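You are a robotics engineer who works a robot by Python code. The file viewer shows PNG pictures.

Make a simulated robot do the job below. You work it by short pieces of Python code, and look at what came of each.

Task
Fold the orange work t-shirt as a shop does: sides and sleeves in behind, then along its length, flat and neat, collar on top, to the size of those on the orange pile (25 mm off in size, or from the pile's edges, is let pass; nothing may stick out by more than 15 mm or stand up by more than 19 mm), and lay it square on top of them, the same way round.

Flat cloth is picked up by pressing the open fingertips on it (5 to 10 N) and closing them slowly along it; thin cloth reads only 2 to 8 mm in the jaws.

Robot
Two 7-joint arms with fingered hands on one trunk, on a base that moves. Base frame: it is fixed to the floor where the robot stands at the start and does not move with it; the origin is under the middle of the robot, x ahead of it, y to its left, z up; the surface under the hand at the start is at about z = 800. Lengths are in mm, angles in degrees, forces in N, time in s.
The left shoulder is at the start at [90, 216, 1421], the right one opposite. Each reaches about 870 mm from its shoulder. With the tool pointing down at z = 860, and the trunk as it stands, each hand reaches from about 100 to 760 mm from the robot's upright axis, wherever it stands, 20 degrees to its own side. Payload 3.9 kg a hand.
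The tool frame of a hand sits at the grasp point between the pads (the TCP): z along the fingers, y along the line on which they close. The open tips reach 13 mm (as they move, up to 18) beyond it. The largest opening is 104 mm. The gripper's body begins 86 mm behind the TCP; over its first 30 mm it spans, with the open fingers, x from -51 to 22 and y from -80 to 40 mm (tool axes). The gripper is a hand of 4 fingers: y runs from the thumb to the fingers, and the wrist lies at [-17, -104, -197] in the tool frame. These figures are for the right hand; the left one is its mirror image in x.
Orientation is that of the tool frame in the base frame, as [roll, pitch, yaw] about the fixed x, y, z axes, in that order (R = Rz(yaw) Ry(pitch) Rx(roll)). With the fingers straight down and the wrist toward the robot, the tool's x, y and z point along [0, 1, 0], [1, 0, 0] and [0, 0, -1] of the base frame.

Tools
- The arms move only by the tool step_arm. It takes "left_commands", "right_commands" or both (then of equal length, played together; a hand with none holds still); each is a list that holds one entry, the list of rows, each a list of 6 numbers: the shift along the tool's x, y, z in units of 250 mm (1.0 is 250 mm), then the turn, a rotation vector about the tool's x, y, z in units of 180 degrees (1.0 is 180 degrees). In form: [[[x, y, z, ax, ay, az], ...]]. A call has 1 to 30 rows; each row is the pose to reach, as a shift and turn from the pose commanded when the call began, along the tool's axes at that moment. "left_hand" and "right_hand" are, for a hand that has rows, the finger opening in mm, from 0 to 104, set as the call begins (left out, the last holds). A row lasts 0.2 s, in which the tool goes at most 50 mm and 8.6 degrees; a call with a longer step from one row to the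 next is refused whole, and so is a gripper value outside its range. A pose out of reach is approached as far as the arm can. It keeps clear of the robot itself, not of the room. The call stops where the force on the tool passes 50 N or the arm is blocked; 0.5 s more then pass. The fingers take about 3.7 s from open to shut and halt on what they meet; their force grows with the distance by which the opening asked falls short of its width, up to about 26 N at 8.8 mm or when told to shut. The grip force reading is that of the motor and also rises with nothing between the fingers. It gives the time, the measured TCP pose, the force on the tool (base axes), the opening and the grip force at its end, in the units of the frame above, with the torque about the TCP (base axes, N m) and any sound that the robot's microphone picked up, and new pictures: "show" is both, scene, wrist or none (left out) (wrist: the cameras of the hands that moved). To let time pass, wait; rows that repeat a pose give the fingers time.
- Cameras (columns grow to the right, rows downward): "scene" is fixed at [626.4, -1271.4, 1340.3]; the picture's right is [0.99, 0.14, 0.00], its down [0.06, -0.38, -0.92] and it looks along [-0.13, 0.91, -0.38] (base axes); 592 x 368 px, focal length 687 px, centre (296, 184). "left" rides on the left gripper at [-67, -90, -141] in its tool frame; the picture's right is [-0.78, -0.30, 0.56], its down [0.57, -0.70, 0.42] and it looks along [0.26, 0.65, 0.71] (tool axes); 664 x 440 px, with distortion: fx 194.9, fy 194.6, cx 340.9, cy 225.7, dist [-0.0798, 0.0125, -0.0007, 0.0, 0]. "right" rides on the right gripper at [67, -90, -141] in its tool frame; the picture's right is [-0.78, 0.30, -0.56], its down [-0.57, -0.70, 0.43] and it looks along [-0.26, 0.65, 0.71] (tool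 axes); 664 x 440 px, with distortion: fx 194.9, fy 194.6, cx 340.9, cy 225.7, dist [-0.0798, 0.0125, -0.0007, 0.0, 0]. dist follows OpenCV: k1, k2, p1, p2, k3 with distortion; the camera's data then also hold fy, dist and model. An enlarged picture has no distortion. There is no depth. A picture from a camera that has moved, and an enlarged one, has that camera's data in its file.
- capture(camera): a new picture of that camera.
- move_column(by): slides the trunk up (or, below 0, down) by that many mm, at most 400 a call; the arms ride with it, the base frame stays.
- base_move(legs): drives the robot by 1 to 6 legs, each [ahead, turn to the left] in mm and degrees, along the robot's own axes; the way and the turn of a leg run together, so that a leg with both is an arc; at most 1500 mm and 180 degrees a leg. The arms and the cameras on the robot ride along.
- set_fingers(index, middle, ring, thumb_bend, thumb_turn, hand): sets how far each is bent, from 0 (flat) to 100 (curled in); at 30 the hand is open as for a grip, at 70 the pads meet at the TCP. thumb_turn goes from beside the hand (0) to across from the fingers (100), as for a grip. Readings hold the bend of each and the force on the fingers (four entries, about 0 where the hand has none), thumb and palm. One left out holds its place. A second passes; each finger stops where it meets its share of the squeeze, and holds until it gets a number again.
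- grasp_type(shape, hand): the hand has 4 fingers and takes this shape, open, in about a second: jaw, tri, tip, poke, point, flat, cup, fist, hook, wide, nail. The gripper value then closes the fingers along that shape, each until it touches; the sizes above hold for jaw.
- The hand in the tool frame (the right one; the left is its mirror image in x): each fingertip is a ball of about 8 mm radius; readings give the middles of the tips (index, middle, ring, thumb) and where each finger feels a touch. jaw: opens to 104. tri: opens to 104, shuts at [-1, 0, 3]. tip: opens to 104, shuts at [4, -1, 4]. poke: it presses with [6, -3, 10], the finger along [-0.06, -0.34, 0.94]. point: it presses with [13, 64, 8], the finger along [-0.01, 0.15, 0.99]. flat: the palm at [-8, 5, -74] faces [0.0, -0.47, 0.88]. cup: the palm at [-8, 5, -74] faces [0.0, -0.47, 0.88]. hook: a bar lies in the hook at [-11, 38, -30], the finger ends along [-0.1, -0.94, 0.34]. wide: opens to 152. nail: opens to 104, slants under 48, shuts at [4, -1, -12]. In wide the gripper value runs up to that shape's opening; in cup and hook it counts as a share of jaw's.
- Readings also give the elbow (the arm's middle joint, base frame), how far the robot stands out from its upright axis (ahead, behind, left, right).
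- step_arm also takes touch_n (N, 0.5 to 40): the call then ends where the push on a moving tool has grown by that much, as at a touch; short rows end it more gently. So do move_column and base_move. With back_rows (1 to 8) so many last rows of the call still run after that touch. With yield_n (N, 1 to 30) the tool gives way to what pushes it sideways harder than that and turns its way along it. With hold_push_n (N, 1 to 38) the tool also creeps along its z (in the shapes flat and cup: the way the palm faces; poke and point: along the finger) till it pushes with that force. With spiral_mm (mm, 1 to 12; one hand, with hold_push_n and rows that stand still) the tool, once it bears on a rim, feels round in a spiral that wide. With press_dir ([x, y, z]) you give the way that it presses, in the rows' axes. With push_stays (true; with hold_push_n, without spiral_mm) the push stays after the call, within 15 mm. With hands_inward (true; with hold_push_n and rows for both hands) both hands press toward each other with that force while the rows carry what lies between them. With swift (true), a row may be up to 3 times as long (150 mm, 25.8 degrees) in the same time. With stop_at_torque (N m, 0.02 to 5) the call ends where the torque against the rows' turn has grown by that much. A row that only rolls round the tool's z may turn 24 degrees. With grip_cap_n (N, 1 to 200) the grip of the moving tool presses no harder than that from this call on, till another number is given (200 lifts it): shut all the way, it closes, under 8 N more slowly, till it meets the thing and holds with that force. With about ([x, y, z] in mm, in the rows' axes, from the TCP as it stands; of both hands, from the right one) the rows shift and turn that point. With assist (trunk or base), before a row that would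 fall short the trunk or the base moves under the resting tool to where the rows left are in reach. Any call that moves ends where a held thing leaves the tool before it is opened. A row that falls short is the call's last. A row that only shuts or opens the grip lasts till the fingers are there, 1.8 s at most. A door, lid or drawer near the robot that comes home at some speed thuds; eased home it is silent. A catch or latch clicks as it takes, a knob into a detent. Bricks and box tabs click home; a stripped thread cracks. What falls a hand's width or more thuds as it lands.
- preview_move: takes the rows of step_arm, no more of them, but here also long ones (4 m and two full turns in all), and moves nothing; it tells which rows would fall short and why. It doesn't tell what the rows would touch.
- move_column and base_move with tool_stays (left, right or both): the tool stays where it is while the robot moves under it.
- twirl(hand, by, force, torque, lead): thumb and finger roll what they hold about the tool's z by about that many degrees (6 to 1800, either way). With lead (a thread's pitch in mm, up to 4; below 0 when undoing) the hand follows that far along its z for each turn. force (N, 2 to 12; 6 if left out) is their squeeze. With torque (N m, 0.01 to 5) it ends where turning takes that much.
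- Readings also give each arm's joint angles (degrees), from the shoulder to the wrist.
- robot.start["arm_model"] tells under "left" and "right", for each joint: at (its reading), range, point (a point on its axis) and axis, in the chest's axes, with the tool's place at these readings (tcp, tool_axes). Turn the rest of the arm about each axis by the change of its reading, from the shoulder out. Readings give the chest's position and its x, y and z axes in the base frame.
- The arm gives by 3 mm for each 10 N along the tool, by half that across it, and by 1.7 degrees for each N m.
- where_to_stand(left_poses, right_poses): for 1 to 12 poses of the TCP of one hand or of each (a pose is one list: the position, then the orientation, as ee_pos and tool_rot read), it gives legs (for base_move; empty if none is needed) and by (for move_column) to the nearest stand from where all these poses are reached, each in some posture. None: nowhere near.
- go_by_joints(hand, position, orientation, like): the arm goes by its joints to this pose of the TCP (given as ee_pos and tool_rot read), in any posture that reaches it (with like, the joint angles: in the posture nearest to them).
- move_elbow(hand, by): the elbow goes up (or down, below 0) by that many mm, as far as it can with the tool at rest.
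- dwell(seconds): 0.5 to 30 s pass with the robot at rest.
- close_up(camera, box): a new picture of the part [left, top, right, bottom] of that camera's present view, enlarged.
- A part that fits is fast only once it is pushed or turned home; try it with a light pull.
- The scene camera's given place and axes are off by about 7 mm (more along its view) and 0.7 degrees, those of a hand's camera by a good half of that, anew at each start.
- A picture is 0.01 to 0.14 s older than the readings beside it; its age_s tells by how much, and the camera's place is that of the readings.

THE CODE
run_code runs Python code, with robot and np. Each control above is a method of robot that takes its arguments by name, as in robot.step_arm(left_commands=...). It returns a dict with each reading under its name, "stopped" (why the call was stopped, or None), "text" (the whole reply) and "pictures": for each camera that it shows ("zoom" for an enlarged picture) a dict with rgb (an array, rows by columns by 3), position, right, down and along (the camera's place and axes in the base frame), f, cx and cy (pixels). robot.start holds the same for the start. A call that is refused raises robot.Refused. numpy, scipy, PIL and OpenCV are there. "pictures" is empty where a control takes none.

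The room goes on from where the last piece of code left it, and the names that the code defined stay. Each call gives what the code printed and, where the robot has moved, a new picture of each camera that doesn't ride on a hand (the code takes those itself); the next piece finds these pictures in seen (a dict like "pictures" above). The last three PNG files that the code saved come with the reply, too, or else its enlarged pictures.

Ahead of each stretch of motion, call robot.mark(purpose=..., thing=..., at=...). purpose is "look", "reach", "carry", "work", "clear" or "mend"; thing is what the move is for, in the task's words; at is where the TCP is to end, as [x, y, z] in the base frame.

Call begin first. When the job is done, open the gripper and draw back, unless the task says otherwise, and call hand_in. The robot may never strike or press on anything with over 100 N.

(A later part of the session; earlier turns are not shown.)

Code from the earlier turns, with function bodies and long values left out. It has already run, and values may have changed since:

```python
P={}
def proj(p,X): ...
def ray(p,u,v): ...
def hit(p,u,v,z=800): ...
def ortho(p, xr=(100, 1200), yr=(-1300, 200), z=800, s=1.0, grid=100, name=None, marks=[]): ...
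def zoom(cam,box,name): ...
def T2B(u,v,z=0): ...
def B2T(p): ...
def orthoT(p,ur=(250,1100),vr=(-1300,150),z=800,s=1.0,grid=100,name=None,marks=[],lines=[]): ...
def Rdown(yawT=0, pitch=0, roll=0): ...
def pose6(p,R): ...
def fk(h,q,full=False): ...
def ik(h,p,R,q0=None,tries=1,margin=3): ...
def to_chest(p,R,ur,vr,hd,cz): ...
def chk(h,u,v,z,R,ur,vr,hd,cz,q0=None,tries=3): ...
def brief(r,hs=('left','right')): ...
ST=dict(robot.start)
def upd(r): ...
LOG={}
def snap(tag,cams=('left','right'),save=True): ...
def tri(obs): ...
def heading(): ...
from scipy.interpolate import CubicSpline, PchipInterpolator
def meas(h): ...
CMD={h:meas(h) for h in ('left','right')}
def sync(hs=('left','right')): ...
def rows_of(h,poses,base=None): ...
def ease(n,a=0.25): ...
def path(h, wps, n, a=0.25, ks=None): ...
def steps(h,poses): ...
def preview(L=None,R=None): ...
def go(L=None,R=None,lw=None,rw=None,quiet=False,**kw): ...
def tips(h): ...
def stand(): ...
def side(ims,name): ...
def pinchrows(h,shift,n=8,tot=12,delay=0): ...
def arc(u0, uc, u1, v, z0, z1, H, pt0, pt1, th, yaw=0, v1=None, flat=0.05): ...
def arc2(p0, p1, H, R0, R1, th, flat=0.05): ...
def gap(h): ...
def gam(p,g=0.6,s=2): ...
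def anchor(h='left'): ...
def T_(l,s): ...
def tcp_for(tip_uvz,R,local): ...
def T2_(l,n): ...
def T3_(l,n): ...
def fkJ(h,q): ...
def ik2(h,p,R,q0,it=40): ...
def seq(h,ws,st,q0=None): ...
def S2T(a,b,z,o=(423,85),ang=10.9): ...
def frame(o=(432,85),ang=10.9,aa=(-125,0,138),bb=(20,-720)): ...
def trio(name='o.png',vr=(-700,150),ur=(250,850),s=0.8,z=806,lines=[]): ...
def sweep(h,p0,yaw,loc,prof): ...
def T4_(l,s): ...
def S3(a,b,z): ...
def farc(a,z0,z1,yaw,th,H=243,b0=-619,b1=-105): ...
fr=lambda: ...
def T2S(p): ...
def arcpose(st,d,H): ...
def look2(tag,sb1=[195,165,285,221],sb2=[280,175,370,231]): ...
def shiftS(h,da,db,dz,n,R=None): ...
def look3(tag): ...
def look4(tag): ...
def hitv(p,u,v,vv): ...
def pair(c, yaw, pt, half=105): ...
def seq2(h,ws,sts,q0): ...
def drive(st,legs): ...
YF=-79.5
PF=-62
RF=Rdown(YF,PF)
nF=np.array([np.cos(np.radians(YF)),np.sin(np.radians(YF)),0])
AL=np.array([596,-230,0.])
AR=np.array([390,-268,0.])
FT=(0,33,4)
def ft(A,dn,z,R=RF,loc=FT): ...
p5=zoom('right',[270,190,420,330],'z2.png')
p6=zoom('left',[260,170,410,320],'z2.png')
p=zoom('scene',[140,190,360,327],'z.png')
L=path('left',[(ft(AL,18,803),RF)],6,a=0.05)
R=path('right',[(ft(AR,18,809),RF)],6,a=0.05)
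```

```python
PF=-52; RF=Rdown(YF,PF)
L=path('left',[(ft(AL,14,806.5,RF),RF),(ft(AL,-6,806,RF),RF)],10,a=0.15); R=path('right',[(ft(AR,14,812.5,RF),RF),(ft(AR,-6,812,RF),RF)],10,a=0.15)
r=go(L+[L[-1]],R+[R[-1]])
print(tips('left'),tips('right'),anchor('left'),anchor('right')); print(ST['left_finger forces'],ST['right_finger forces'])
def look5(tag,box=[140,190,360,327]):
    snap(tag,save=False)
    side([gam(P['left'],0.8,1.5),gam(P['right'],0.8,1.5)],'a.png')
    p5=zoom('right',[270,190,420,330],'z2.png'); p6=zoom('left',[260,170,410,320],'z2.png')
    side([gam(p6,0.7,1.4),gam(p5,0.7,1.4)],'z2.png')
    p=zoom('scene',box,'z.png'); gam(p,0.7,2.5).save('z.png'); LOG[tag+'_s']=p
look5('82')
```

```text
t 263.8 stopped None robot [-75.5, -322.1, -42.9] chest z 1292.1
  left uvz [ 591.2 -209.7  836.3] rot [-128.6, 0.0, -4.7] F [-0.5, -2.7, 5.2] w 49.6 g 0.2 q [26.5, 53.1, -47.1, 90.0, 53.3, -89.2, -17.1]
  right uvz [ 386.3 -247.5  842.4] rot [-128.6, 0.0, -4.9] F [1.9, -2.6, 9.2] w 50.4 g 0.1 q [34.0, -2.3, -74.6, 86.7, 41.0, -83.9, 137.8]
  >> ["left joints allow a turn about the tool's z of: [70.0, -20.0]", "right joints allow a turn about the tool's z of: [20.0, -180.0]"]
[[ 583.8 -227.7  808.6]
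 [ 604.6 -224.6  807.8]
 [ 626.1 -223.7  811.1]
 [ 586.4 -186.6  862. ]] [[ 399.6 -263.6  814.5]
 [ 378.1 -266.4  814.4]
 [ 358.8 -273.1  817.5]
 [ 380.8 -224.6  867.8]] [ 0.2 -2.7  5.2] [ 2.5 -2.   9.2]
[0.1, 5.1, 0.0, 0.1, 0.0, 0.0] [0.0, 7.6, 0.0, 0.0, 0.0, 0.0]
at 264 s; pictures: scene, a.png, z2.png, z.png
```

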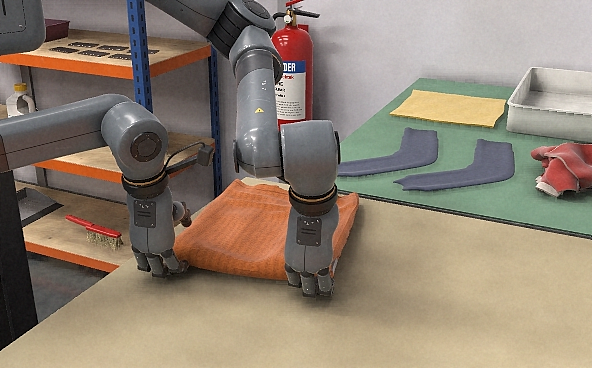

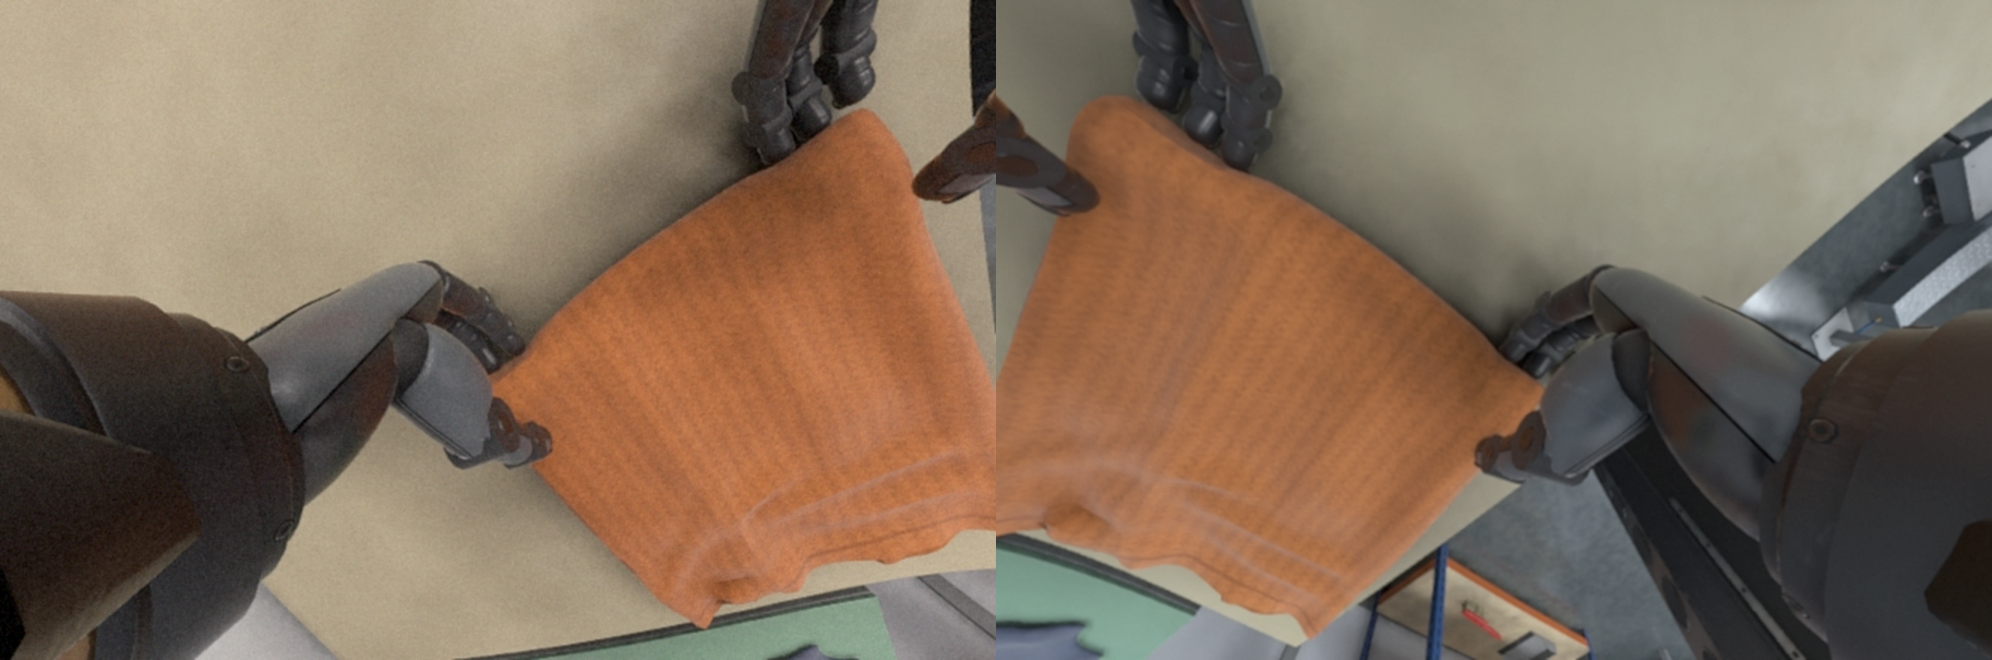

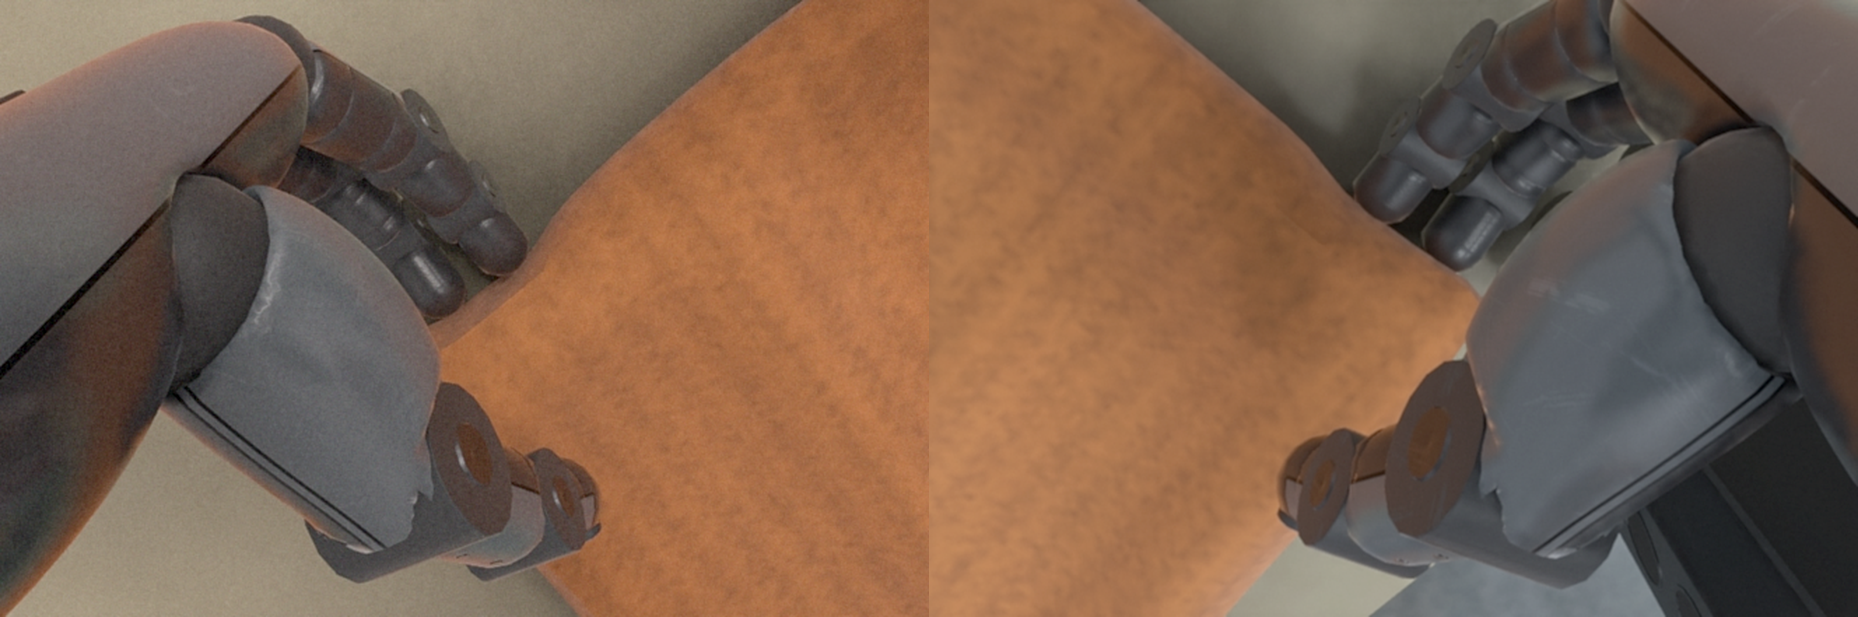

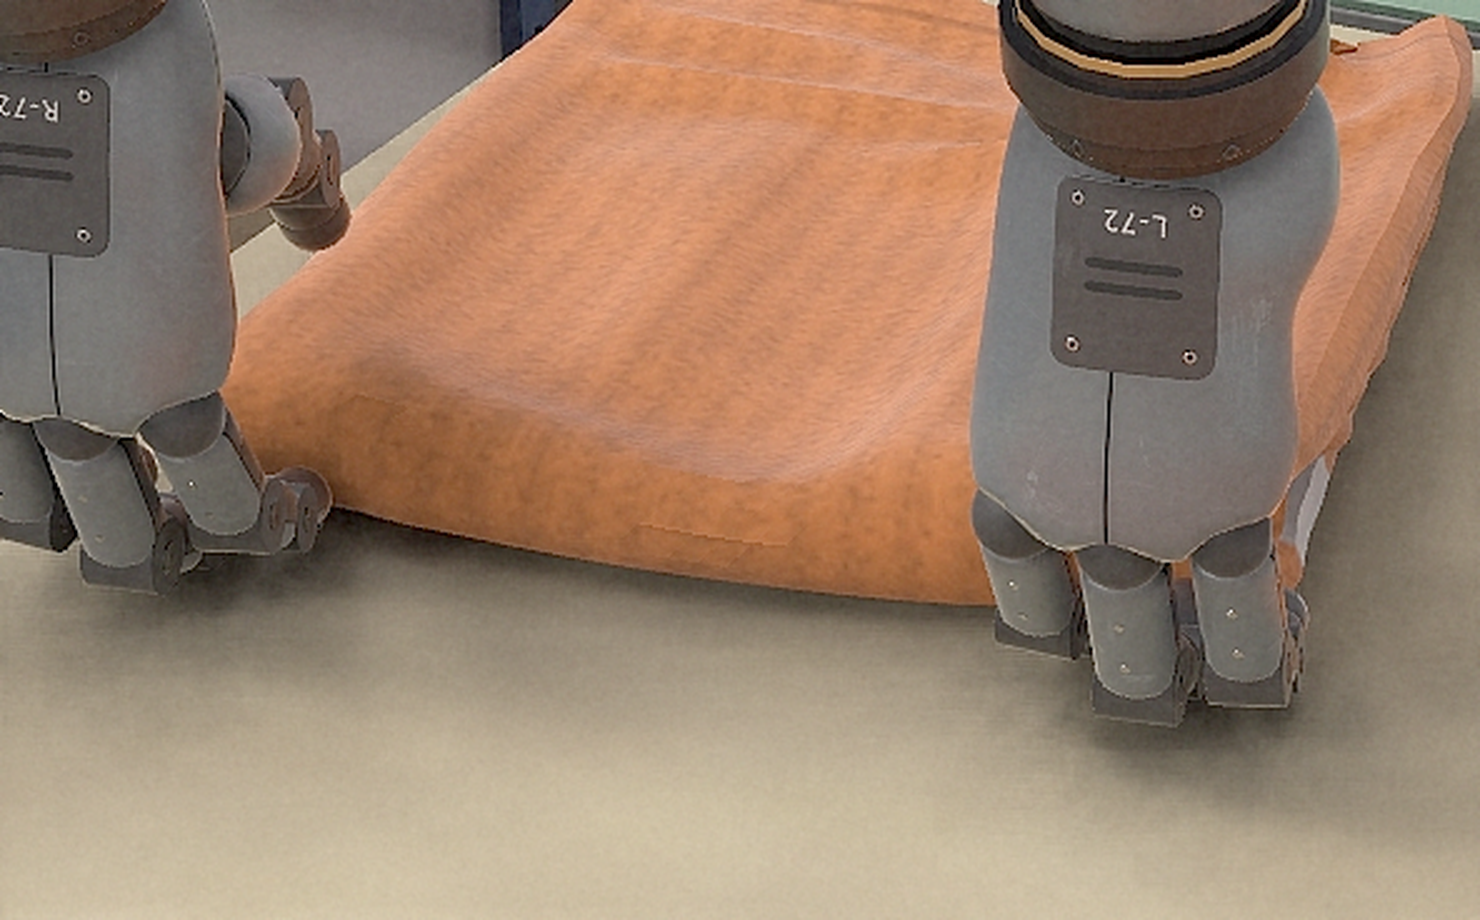

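```python
robot.mark(purpose='reach',thing='fold edge of the folded orange t-shirt',at=[float(x) for x in T2B(386,-244,836)])
sync()
def rel(h,dn,dz): 
    p,R=CMD[h]; return (tuple(B2T(p)+nF*dn+[0,0,dz]),R)
L=path('left',[rel('left',-3,0),rel('left',-4,-3),rel('left',-3,-6)],10,a=0.1); R=path('right',[rel('right',-3,0),rel('right',-4,-3),rel('right',-3,-6)],10,a=0.1)
r=go(L,R,lw=16,rw=16,grip_cap_n=12)
print(tips('left'),tips('right'),anchor('left'),anchor('right')); print(ST['left_finger forces'],ST['right_finger forces'],gap('left'),gap('right'))
def look6(tag,box=[140,190,360,327]):
    snap(tag,save=False)
    p5=zoom('right',[270,190,420,330],'z2.png'); p6=zoom('left',[260,170,410,320],'z2.png')
    side([gam(p6,0.7,1.4),gam(p5,0.7,1.4)],'z2.png')
    p5=zoom('right',[20,10,220,190],'z1.png'); p6=zoom('left',[450,10,650,190],'z1.png')
    side([gam(p6,0.7,1.4),gam(p5,0.7,1.4)],'z1.png')
    p=zoom('scene',box,'z.png'); gam(p,0.7,2.5).save('z.png'); LOG[tag+'_s']=p
look6('83')
```

```text
t 267.2 stopped None robot [-75.5, -322.1, -42.9] chest z 1291.8
  left uvz [ 590.7 -203.7  829. ] rot [-128.0, 0.2, -4.6] F [-0.5, -0.8, 0.3] w 8.6 g 0.4 q [26.2, 52.9, -47.5, 89.1, 53.0, -88.7, -17.4]
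  right uvz [ 385.5 -242.1  833.9] rot [-127.9, 0.1, -4.8] F [1.8, -0.5, 2.0] w 5.5 g 0.3 q [36.3, -1.7, -77.0, 85.7, 43.7, -80.6, 139.3]
  >> ["left joints allow a turn about the tool's z of: [70.0, -20.0]", "right joints allow a turn about the tool's z of: [20.0, -170.0]"]
[[ 583.7 -208.8  818. ]
 [ 602.4 -205.7  817.6]
 [ 621.2 -200.6  824.3]
 [ 588.7 -193.1  838. ]] [[ 393.9 -243.6  823.5]
 [ 375.  -246.3  824.1]
 [ 356.3 -249.3  830. ]
 [ 383.5 -231.2  844.7]] [-0.3 -0.9  0.3] [ 1.9 -0.   2. ]
[0.0, 0.0, 0.1, 0.0, 0.1, 0.1] [0.0, 0.0, 0.0, 0.0, 0.0, 0.1] [25.9, 27.6, 36.1] [26.7, 26.9, 35.7]
at 267 s; pictures: scene, z2.png, z1.png, z.png
```

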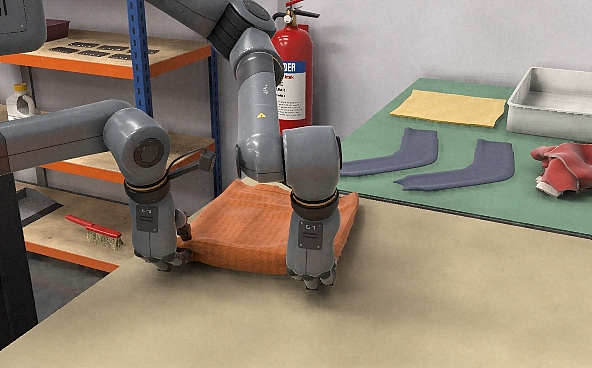

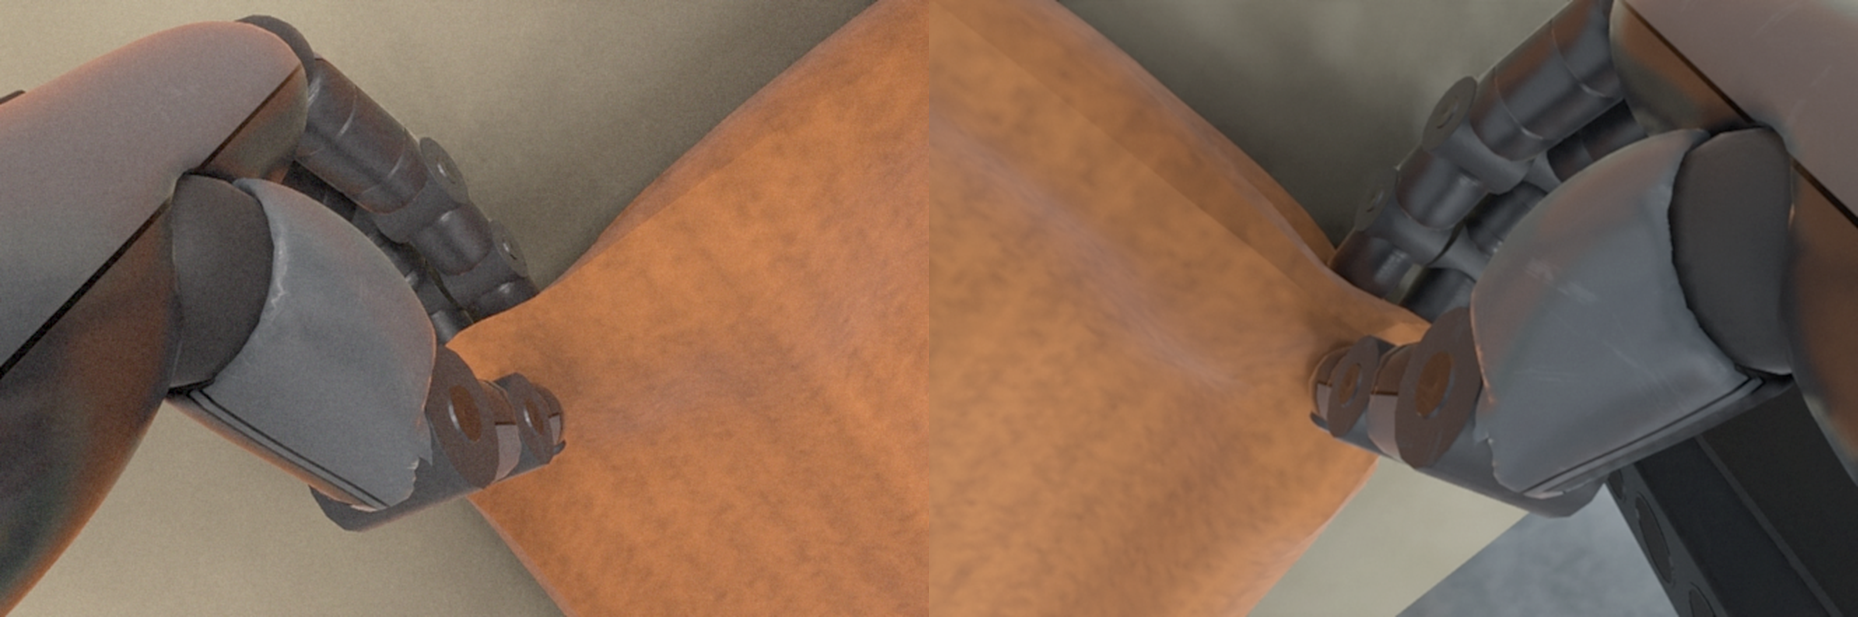

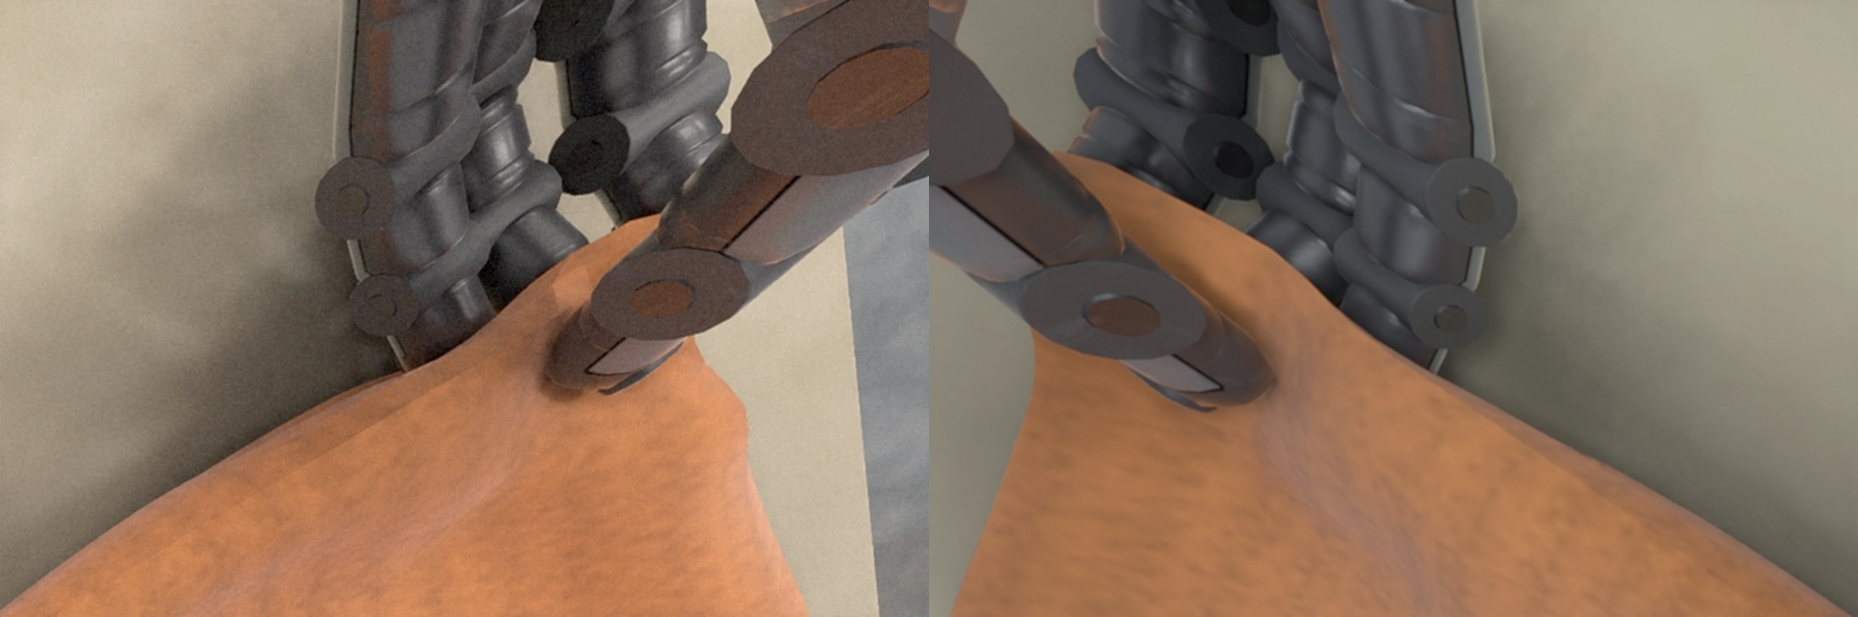

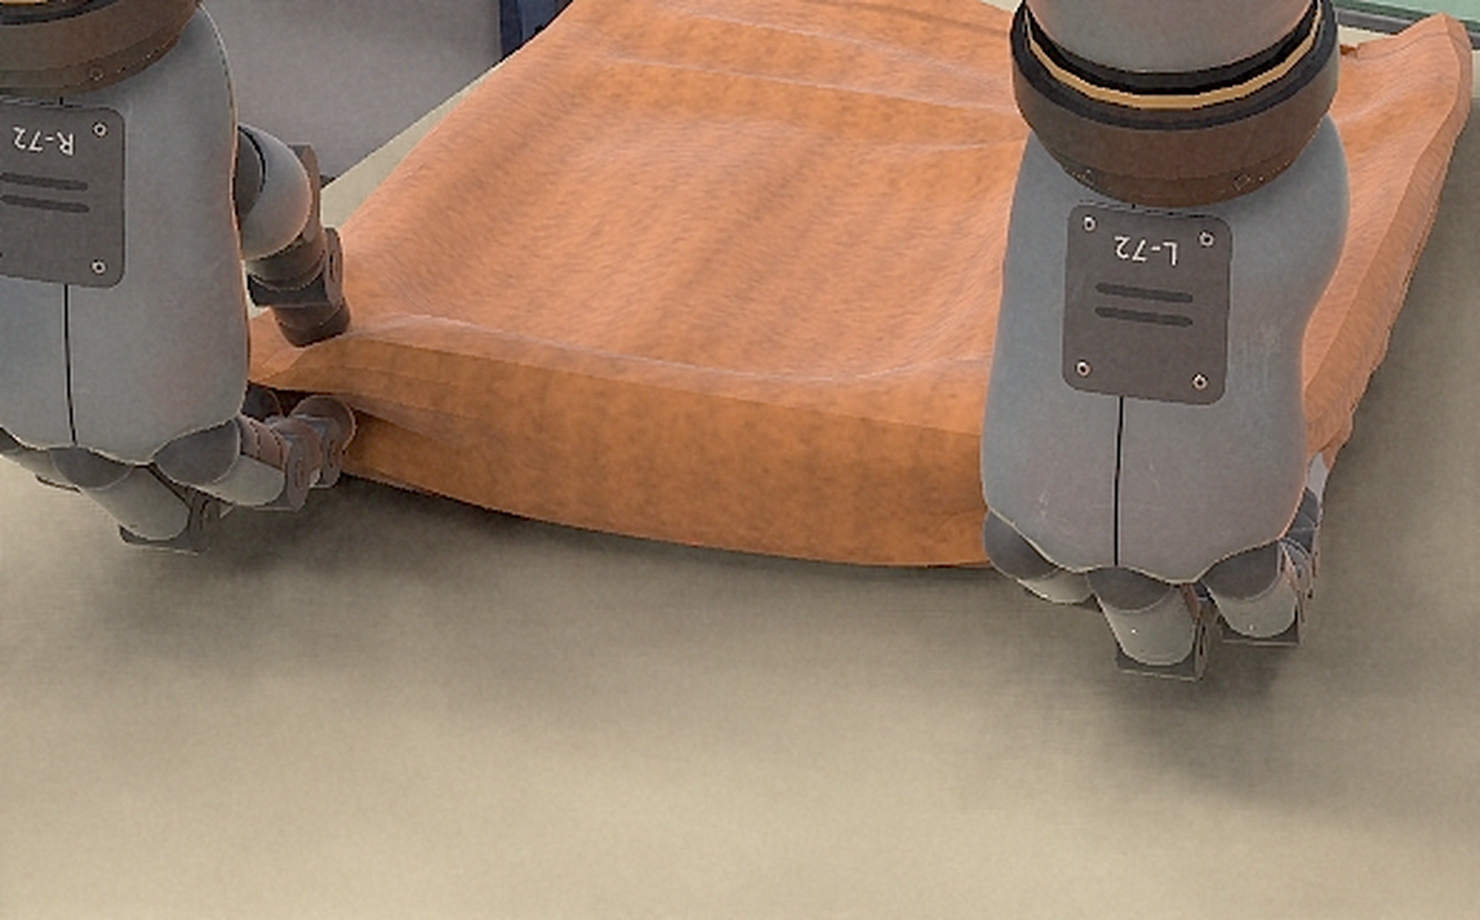

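```python
L=path('left',[rel('left',-1,1)],4,a=0.1); R=path('right',[rel('right',-1,1)],4,a=0.1)
r=go(L,R,lw=0,rw=0,grip_cap_n=18)
print(anchor('left'),anchor('right')); print(ST['left_finger forces'],ST['right_finger forces'],gap('left'),gap('right'))
look6('84')
```

```text
t 268.5 stopped None robot [-75.5, -322.1, -42.9] chest z 1291.8
  left uvz [ 590.7 -203.6  828.9] rot [-128.0, 0.2, -4.6] F [-0.5, -0.8, 0.3] w 5.2 g 17.8 q [26.2, 52.9, -47.5, 89.2, 53.0, -88.7, -17.4]
  right uvz [ 385.5 -241.2  834.9] rot [-128.0, 0.1, -4.8] F [1.8, -0.6, 1.5] w 1.5 g 18.0 q [36.3, -1.8, -77.0, 85.7, 43.7, -80.7, 139.4]
  >> ["left joints allow a turn about the tool's z of: [70.0, -20.0]", "right joints allow a turn about the tool's z of: [20.0, -170.0]"]
[-0.3 -0.9  0.3] [ 1.9 -0.1  1.5]
[0.1, 0.0, 0.0, 0.0, 0.1, 0.1] [0.0, 0.0, 0.0, 0.1, 0.1, 0.1] [20.7, 22.5, 33.6] [20.1, 22.9, 32.2]
at 269 s; pictures: scene, z2.png, z1.png, z.png
```

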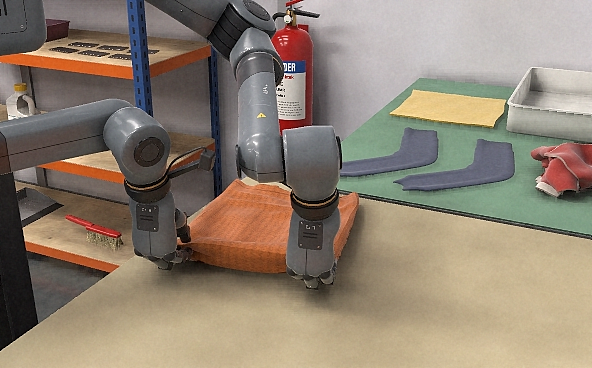

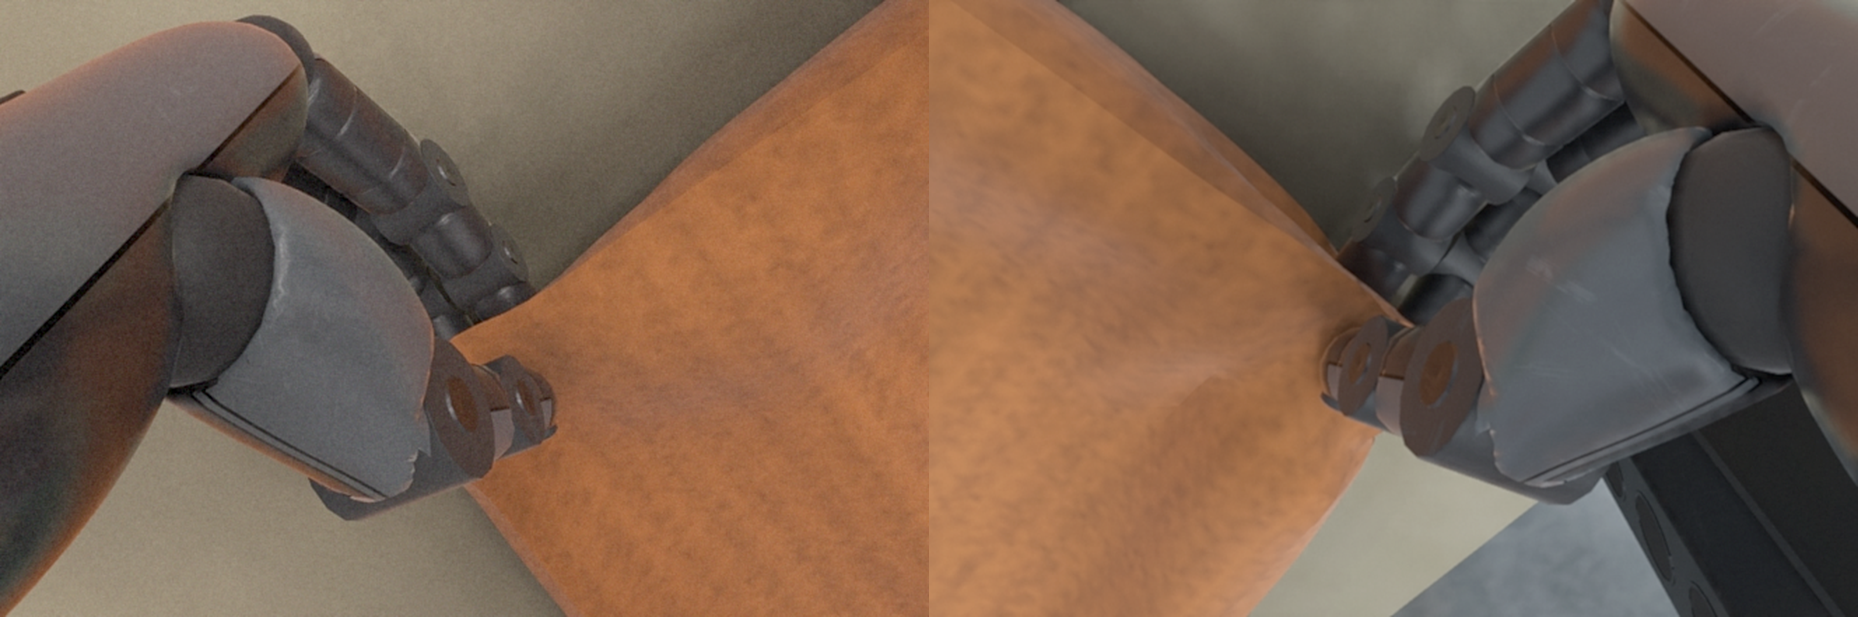

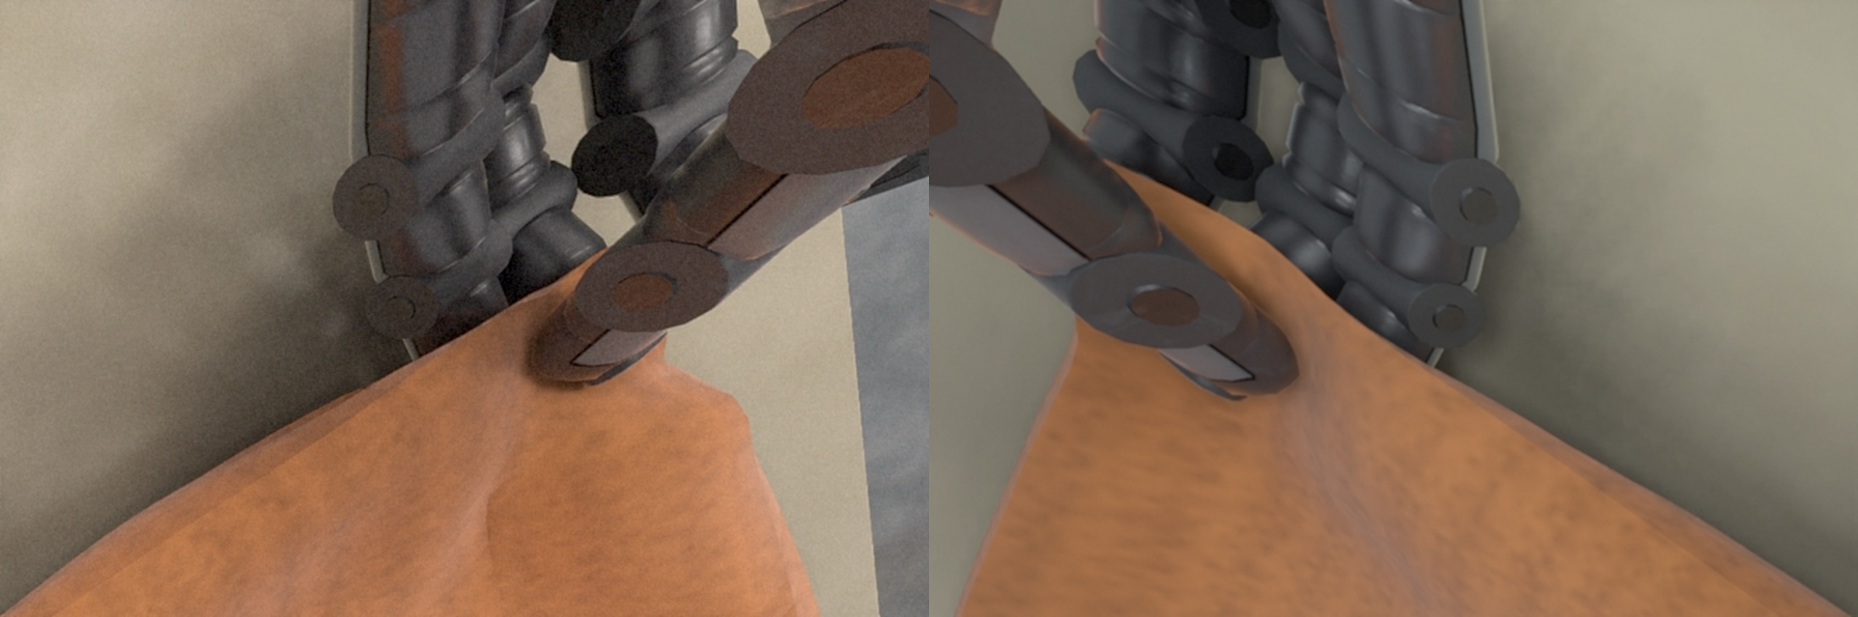

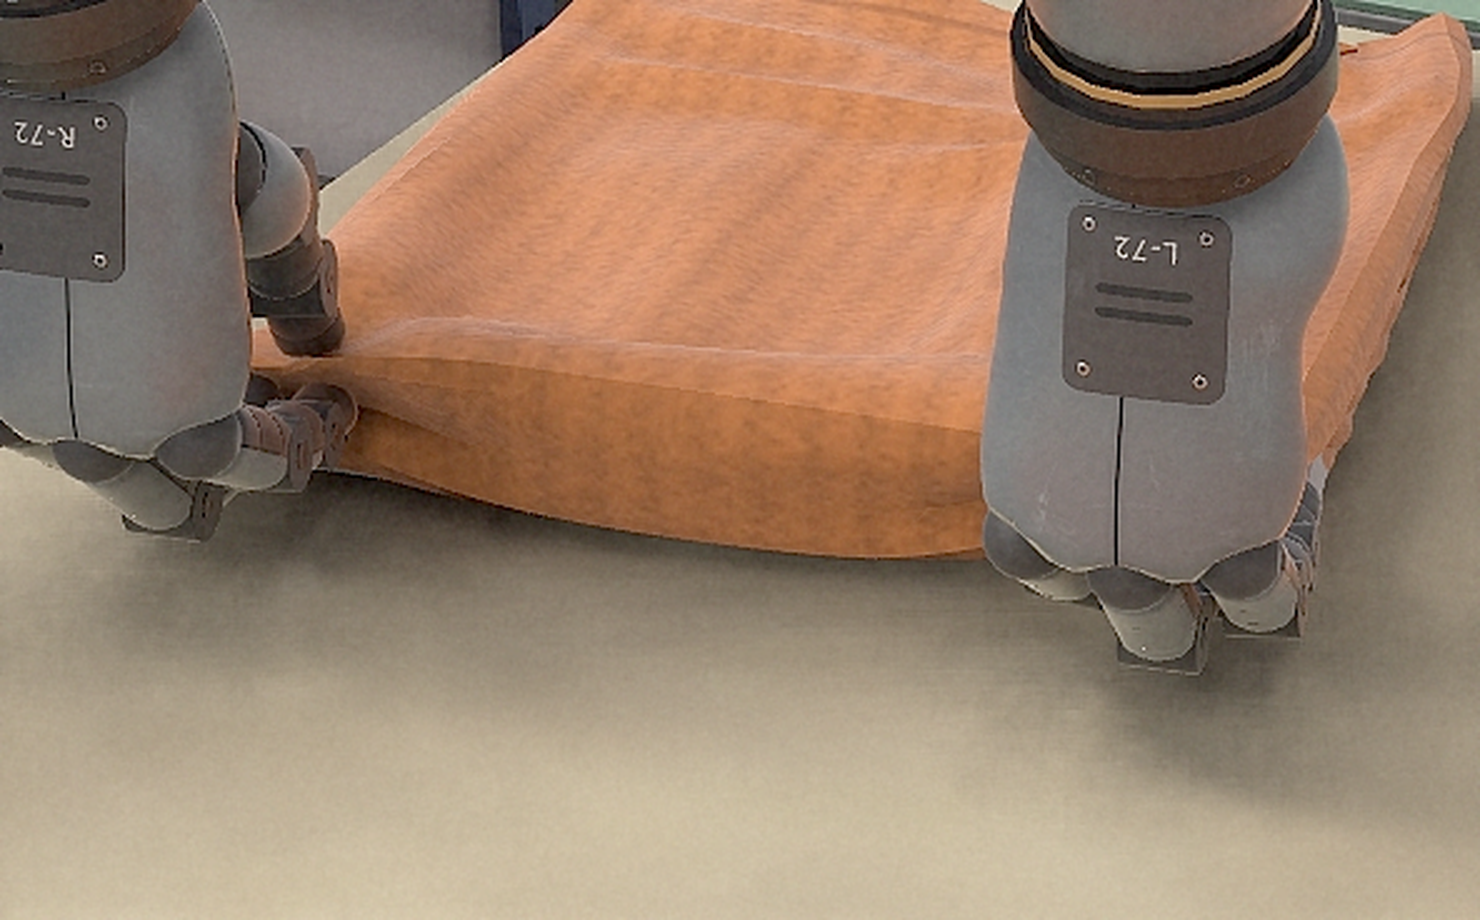

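```python
pl,pr=B2T(CMD['left'][0]),B2T(CMD['right'][0]); cG=(pl+pr)/2; dG=pl-pr; HALF=np.linalg.norm(dG[:2])/2; DZ=dG[2]/2; YG=np.degrees(np.arctan2(dG[1],dG[0]))-90
print(cG,HALF,DZ,YG)
def pair2(c,yaw,pt,half=None):
    half=HALF if half is None else half
    n=np.array([-np.sin(np.radians(yaw)),np.cos(np.radians(yaw)),0]); R=Rdown(yaw,pt)
    return (tuple(np.array(c)+half*n+[0,0,DZ]),R),(tuple(np.array(c)-half*n-[0,0,DZ]),R)
def both(keys,n,a=0.25,ks=None):
    # keys: rows of (u,v,z,yaw,pitch) of the pair's middle, the first being the present one
    K=np.array(keys,float)
    if ks is None:
        d=np.linalg.norm(np.diff(K,axis=0)*[1,1,1,3,3],axis=1); ks=np.r_[0,np.cumsum(d)]/d.sum()
    f=PchipInterpolator(ks,K); L=[];R=[]
    for s_ in ease(n,a):
        k=f(min(s_,ks[-1])); l,r_=pair2(k[:3],k[3],k[4]); L.append((T2B(*l[0]),l[1])); R.append((T2B(*r_[0]),r_[1]))
    return L,R
K0=(*cG,YG,-52); K1=(cG[0]-3,cG[1]+14,915,YG,-32)
L,R=both([K0,K1],10); preview(L,R)
robot.mark(purpose='carry',thing='folded orange t-shirt',at=[float(x) for x in T2B(615,-1021,880)])
r=go(L,R)
print(anchor('left'),anchor('right'),gap('left'),gap('right'))
look6('85',[140,150,380,299])
```

```text
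[ 488.02997368 -224.6824047   834.35      ] 104.189442843313 -3.0500000000000114 -79.55544894005224
L steps [10.9  2.7]
R steps [10.9  2.7]
every row is in reach
left fingertips at the last pose, as now bent (base frame): [[508.0, -344.0, 902.0], [526.0, -345.0, 902.0], [546.0, -345.0, 908.0], [517.0, -330.0, 914.0]]
right fingertips at the last pose, as now bent (base frame): [[315.0, -327.0, 908.0], [297.0, -326.0, 907.0], [278.0, -320.0, 914.0], [309.0, -311.0, 919.0]]
t 271.5 stopped None robot [-75.5, -322.1, -42.9] chest z 1291.6
  left uvz [ 587.5 -189.6  910.3] rot [-147.2, 0.1, -4.8] F [-0.1, -0.5, 0.0] w 3.6 g 17.6 q [11.4, 69.8, -27.1, 109.8, 67.9, -78.9, -20.9]
  right uvz [ 383.1 -228.7  915.2] rot [-147.3, 0.2, -5.4] F [1.5, 0.3, 0.7] w 1.1 g 17.6 q [60.7, -8.0, -83.7, 90.1, 55.5, -95.5, 160.9]
  >> ["left joints allow a turn about the tool's z of: [170.0, -20.0]", "right joints allow a turn about the tool's z of: [20.0, -240.0]"]
[ 0.  -0.5  0. ] [1.4 0.7 0.7] [20.7, 21.9, 32.6] [20.7, 22.1, 31.5]
at 274 s; pictures: scene, z2.png, z1.png, z.png
```

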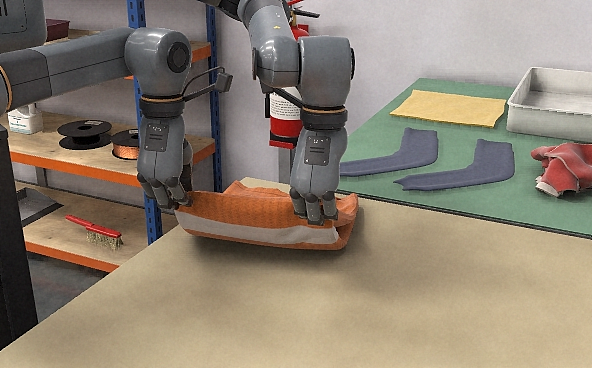

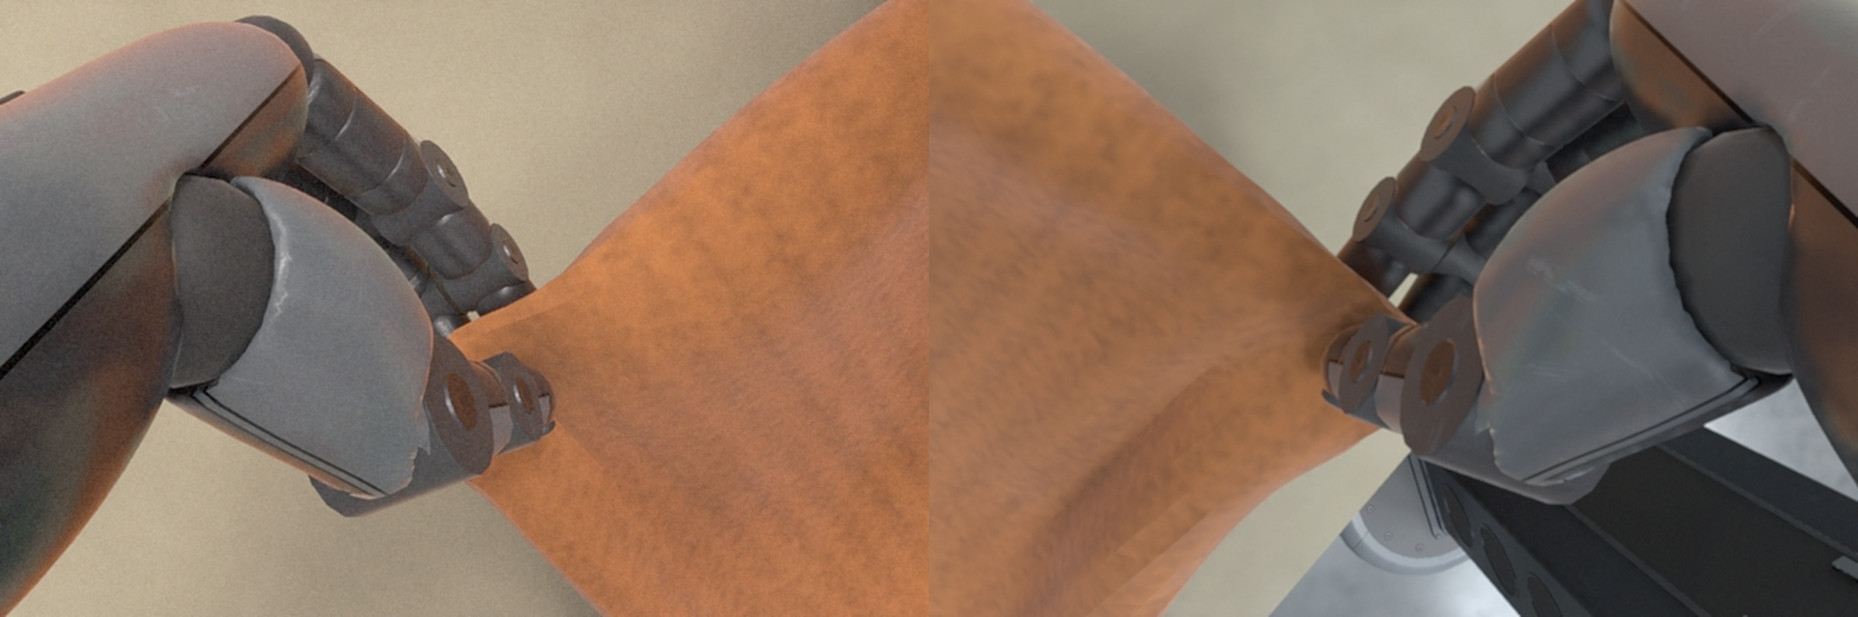

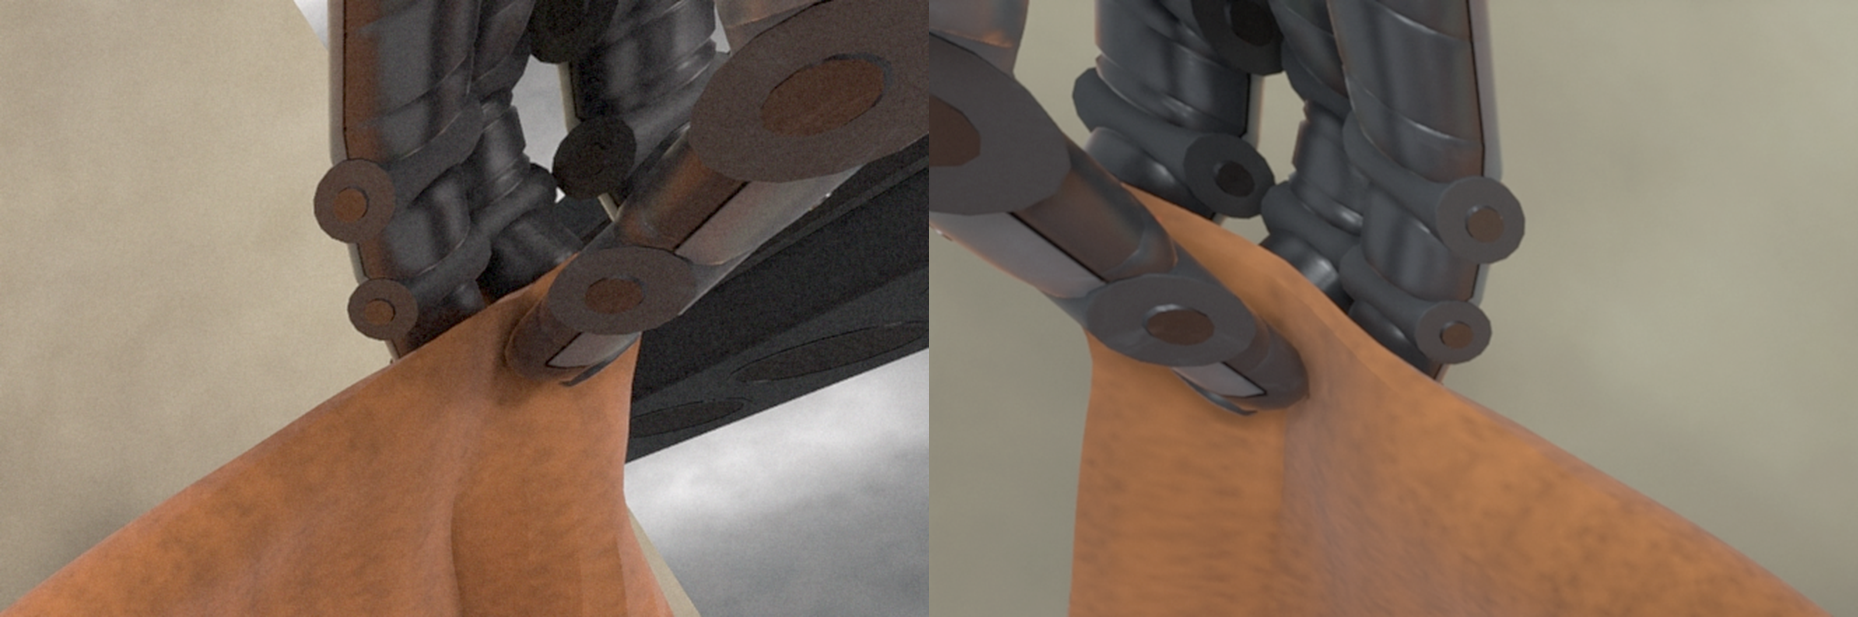

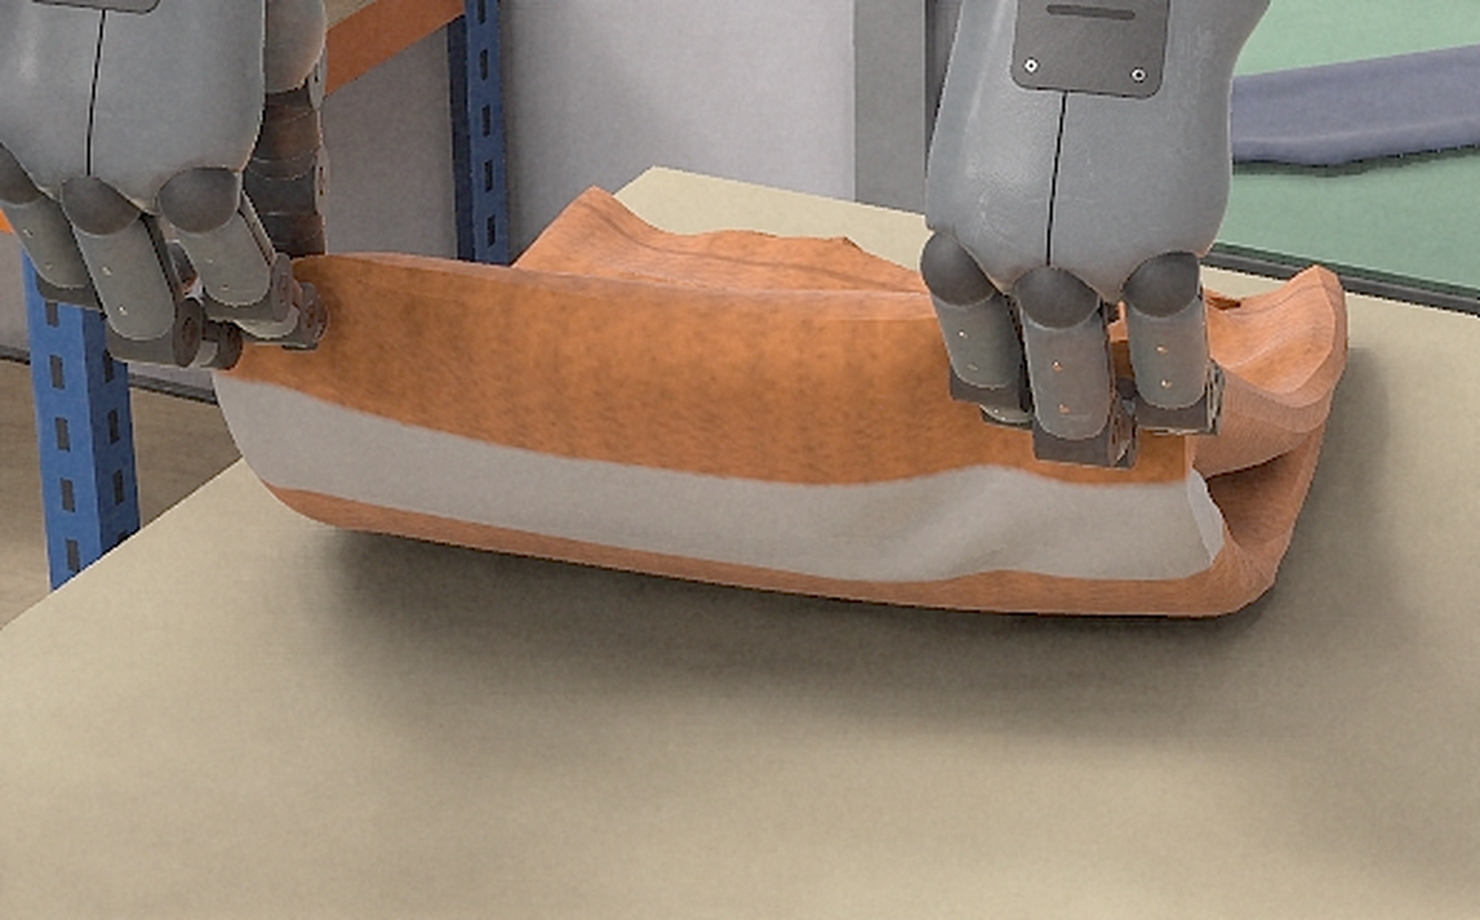

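```python
print(ST['trunk travel left (down, up)'])
r=upd(robot.move_column(by=190)); brief(r); sync(); print(ST['trunk travel left (down, up)'])
print(anchor('left'),anchor('right'),gap('left'),gap('right'))
snap('86',save=False)
side([gam(P['left'],0.8,1.5),gam(P['right'],0.8,1.5)],'a.png')
p=zoom('scene',[100,30,460,254],'z.png'); gam(p,0.7,2.5).save('z.png')
```

```text
[-745.0, 195.0]
t 276.9 stopped None robot [-75.5, -322.1, -42.9] chest z 1481.3
  left uvz [ 588.7 -189.4 1099. ] rot [-147.3, 0.2, -4.8] F [-0.1, -0.6, -0.3] w 3.6 g 18.3 q [11.6, 70.0, -27.4, 109.6, 68.1, -78.6, -21.0]
  right uvz [ 383.  -228.3 1104.8] rot [-147.3, 0.2, -5.4] F [1.5, 0.2, 0.5] w 1.1 g 17.8 q [60.8, -8.0, -83.8, 90.3, 55.6, -95.5, 161.0]
[-935.0, 5.0]
[ 0.1 -0.6 -0.3] [1.4 0.6 0.5] [21.1, 22.2, 32.7] [20.7, 22.1, 31.5]
at 278 s; pictures: scene, a.png, z.png
```

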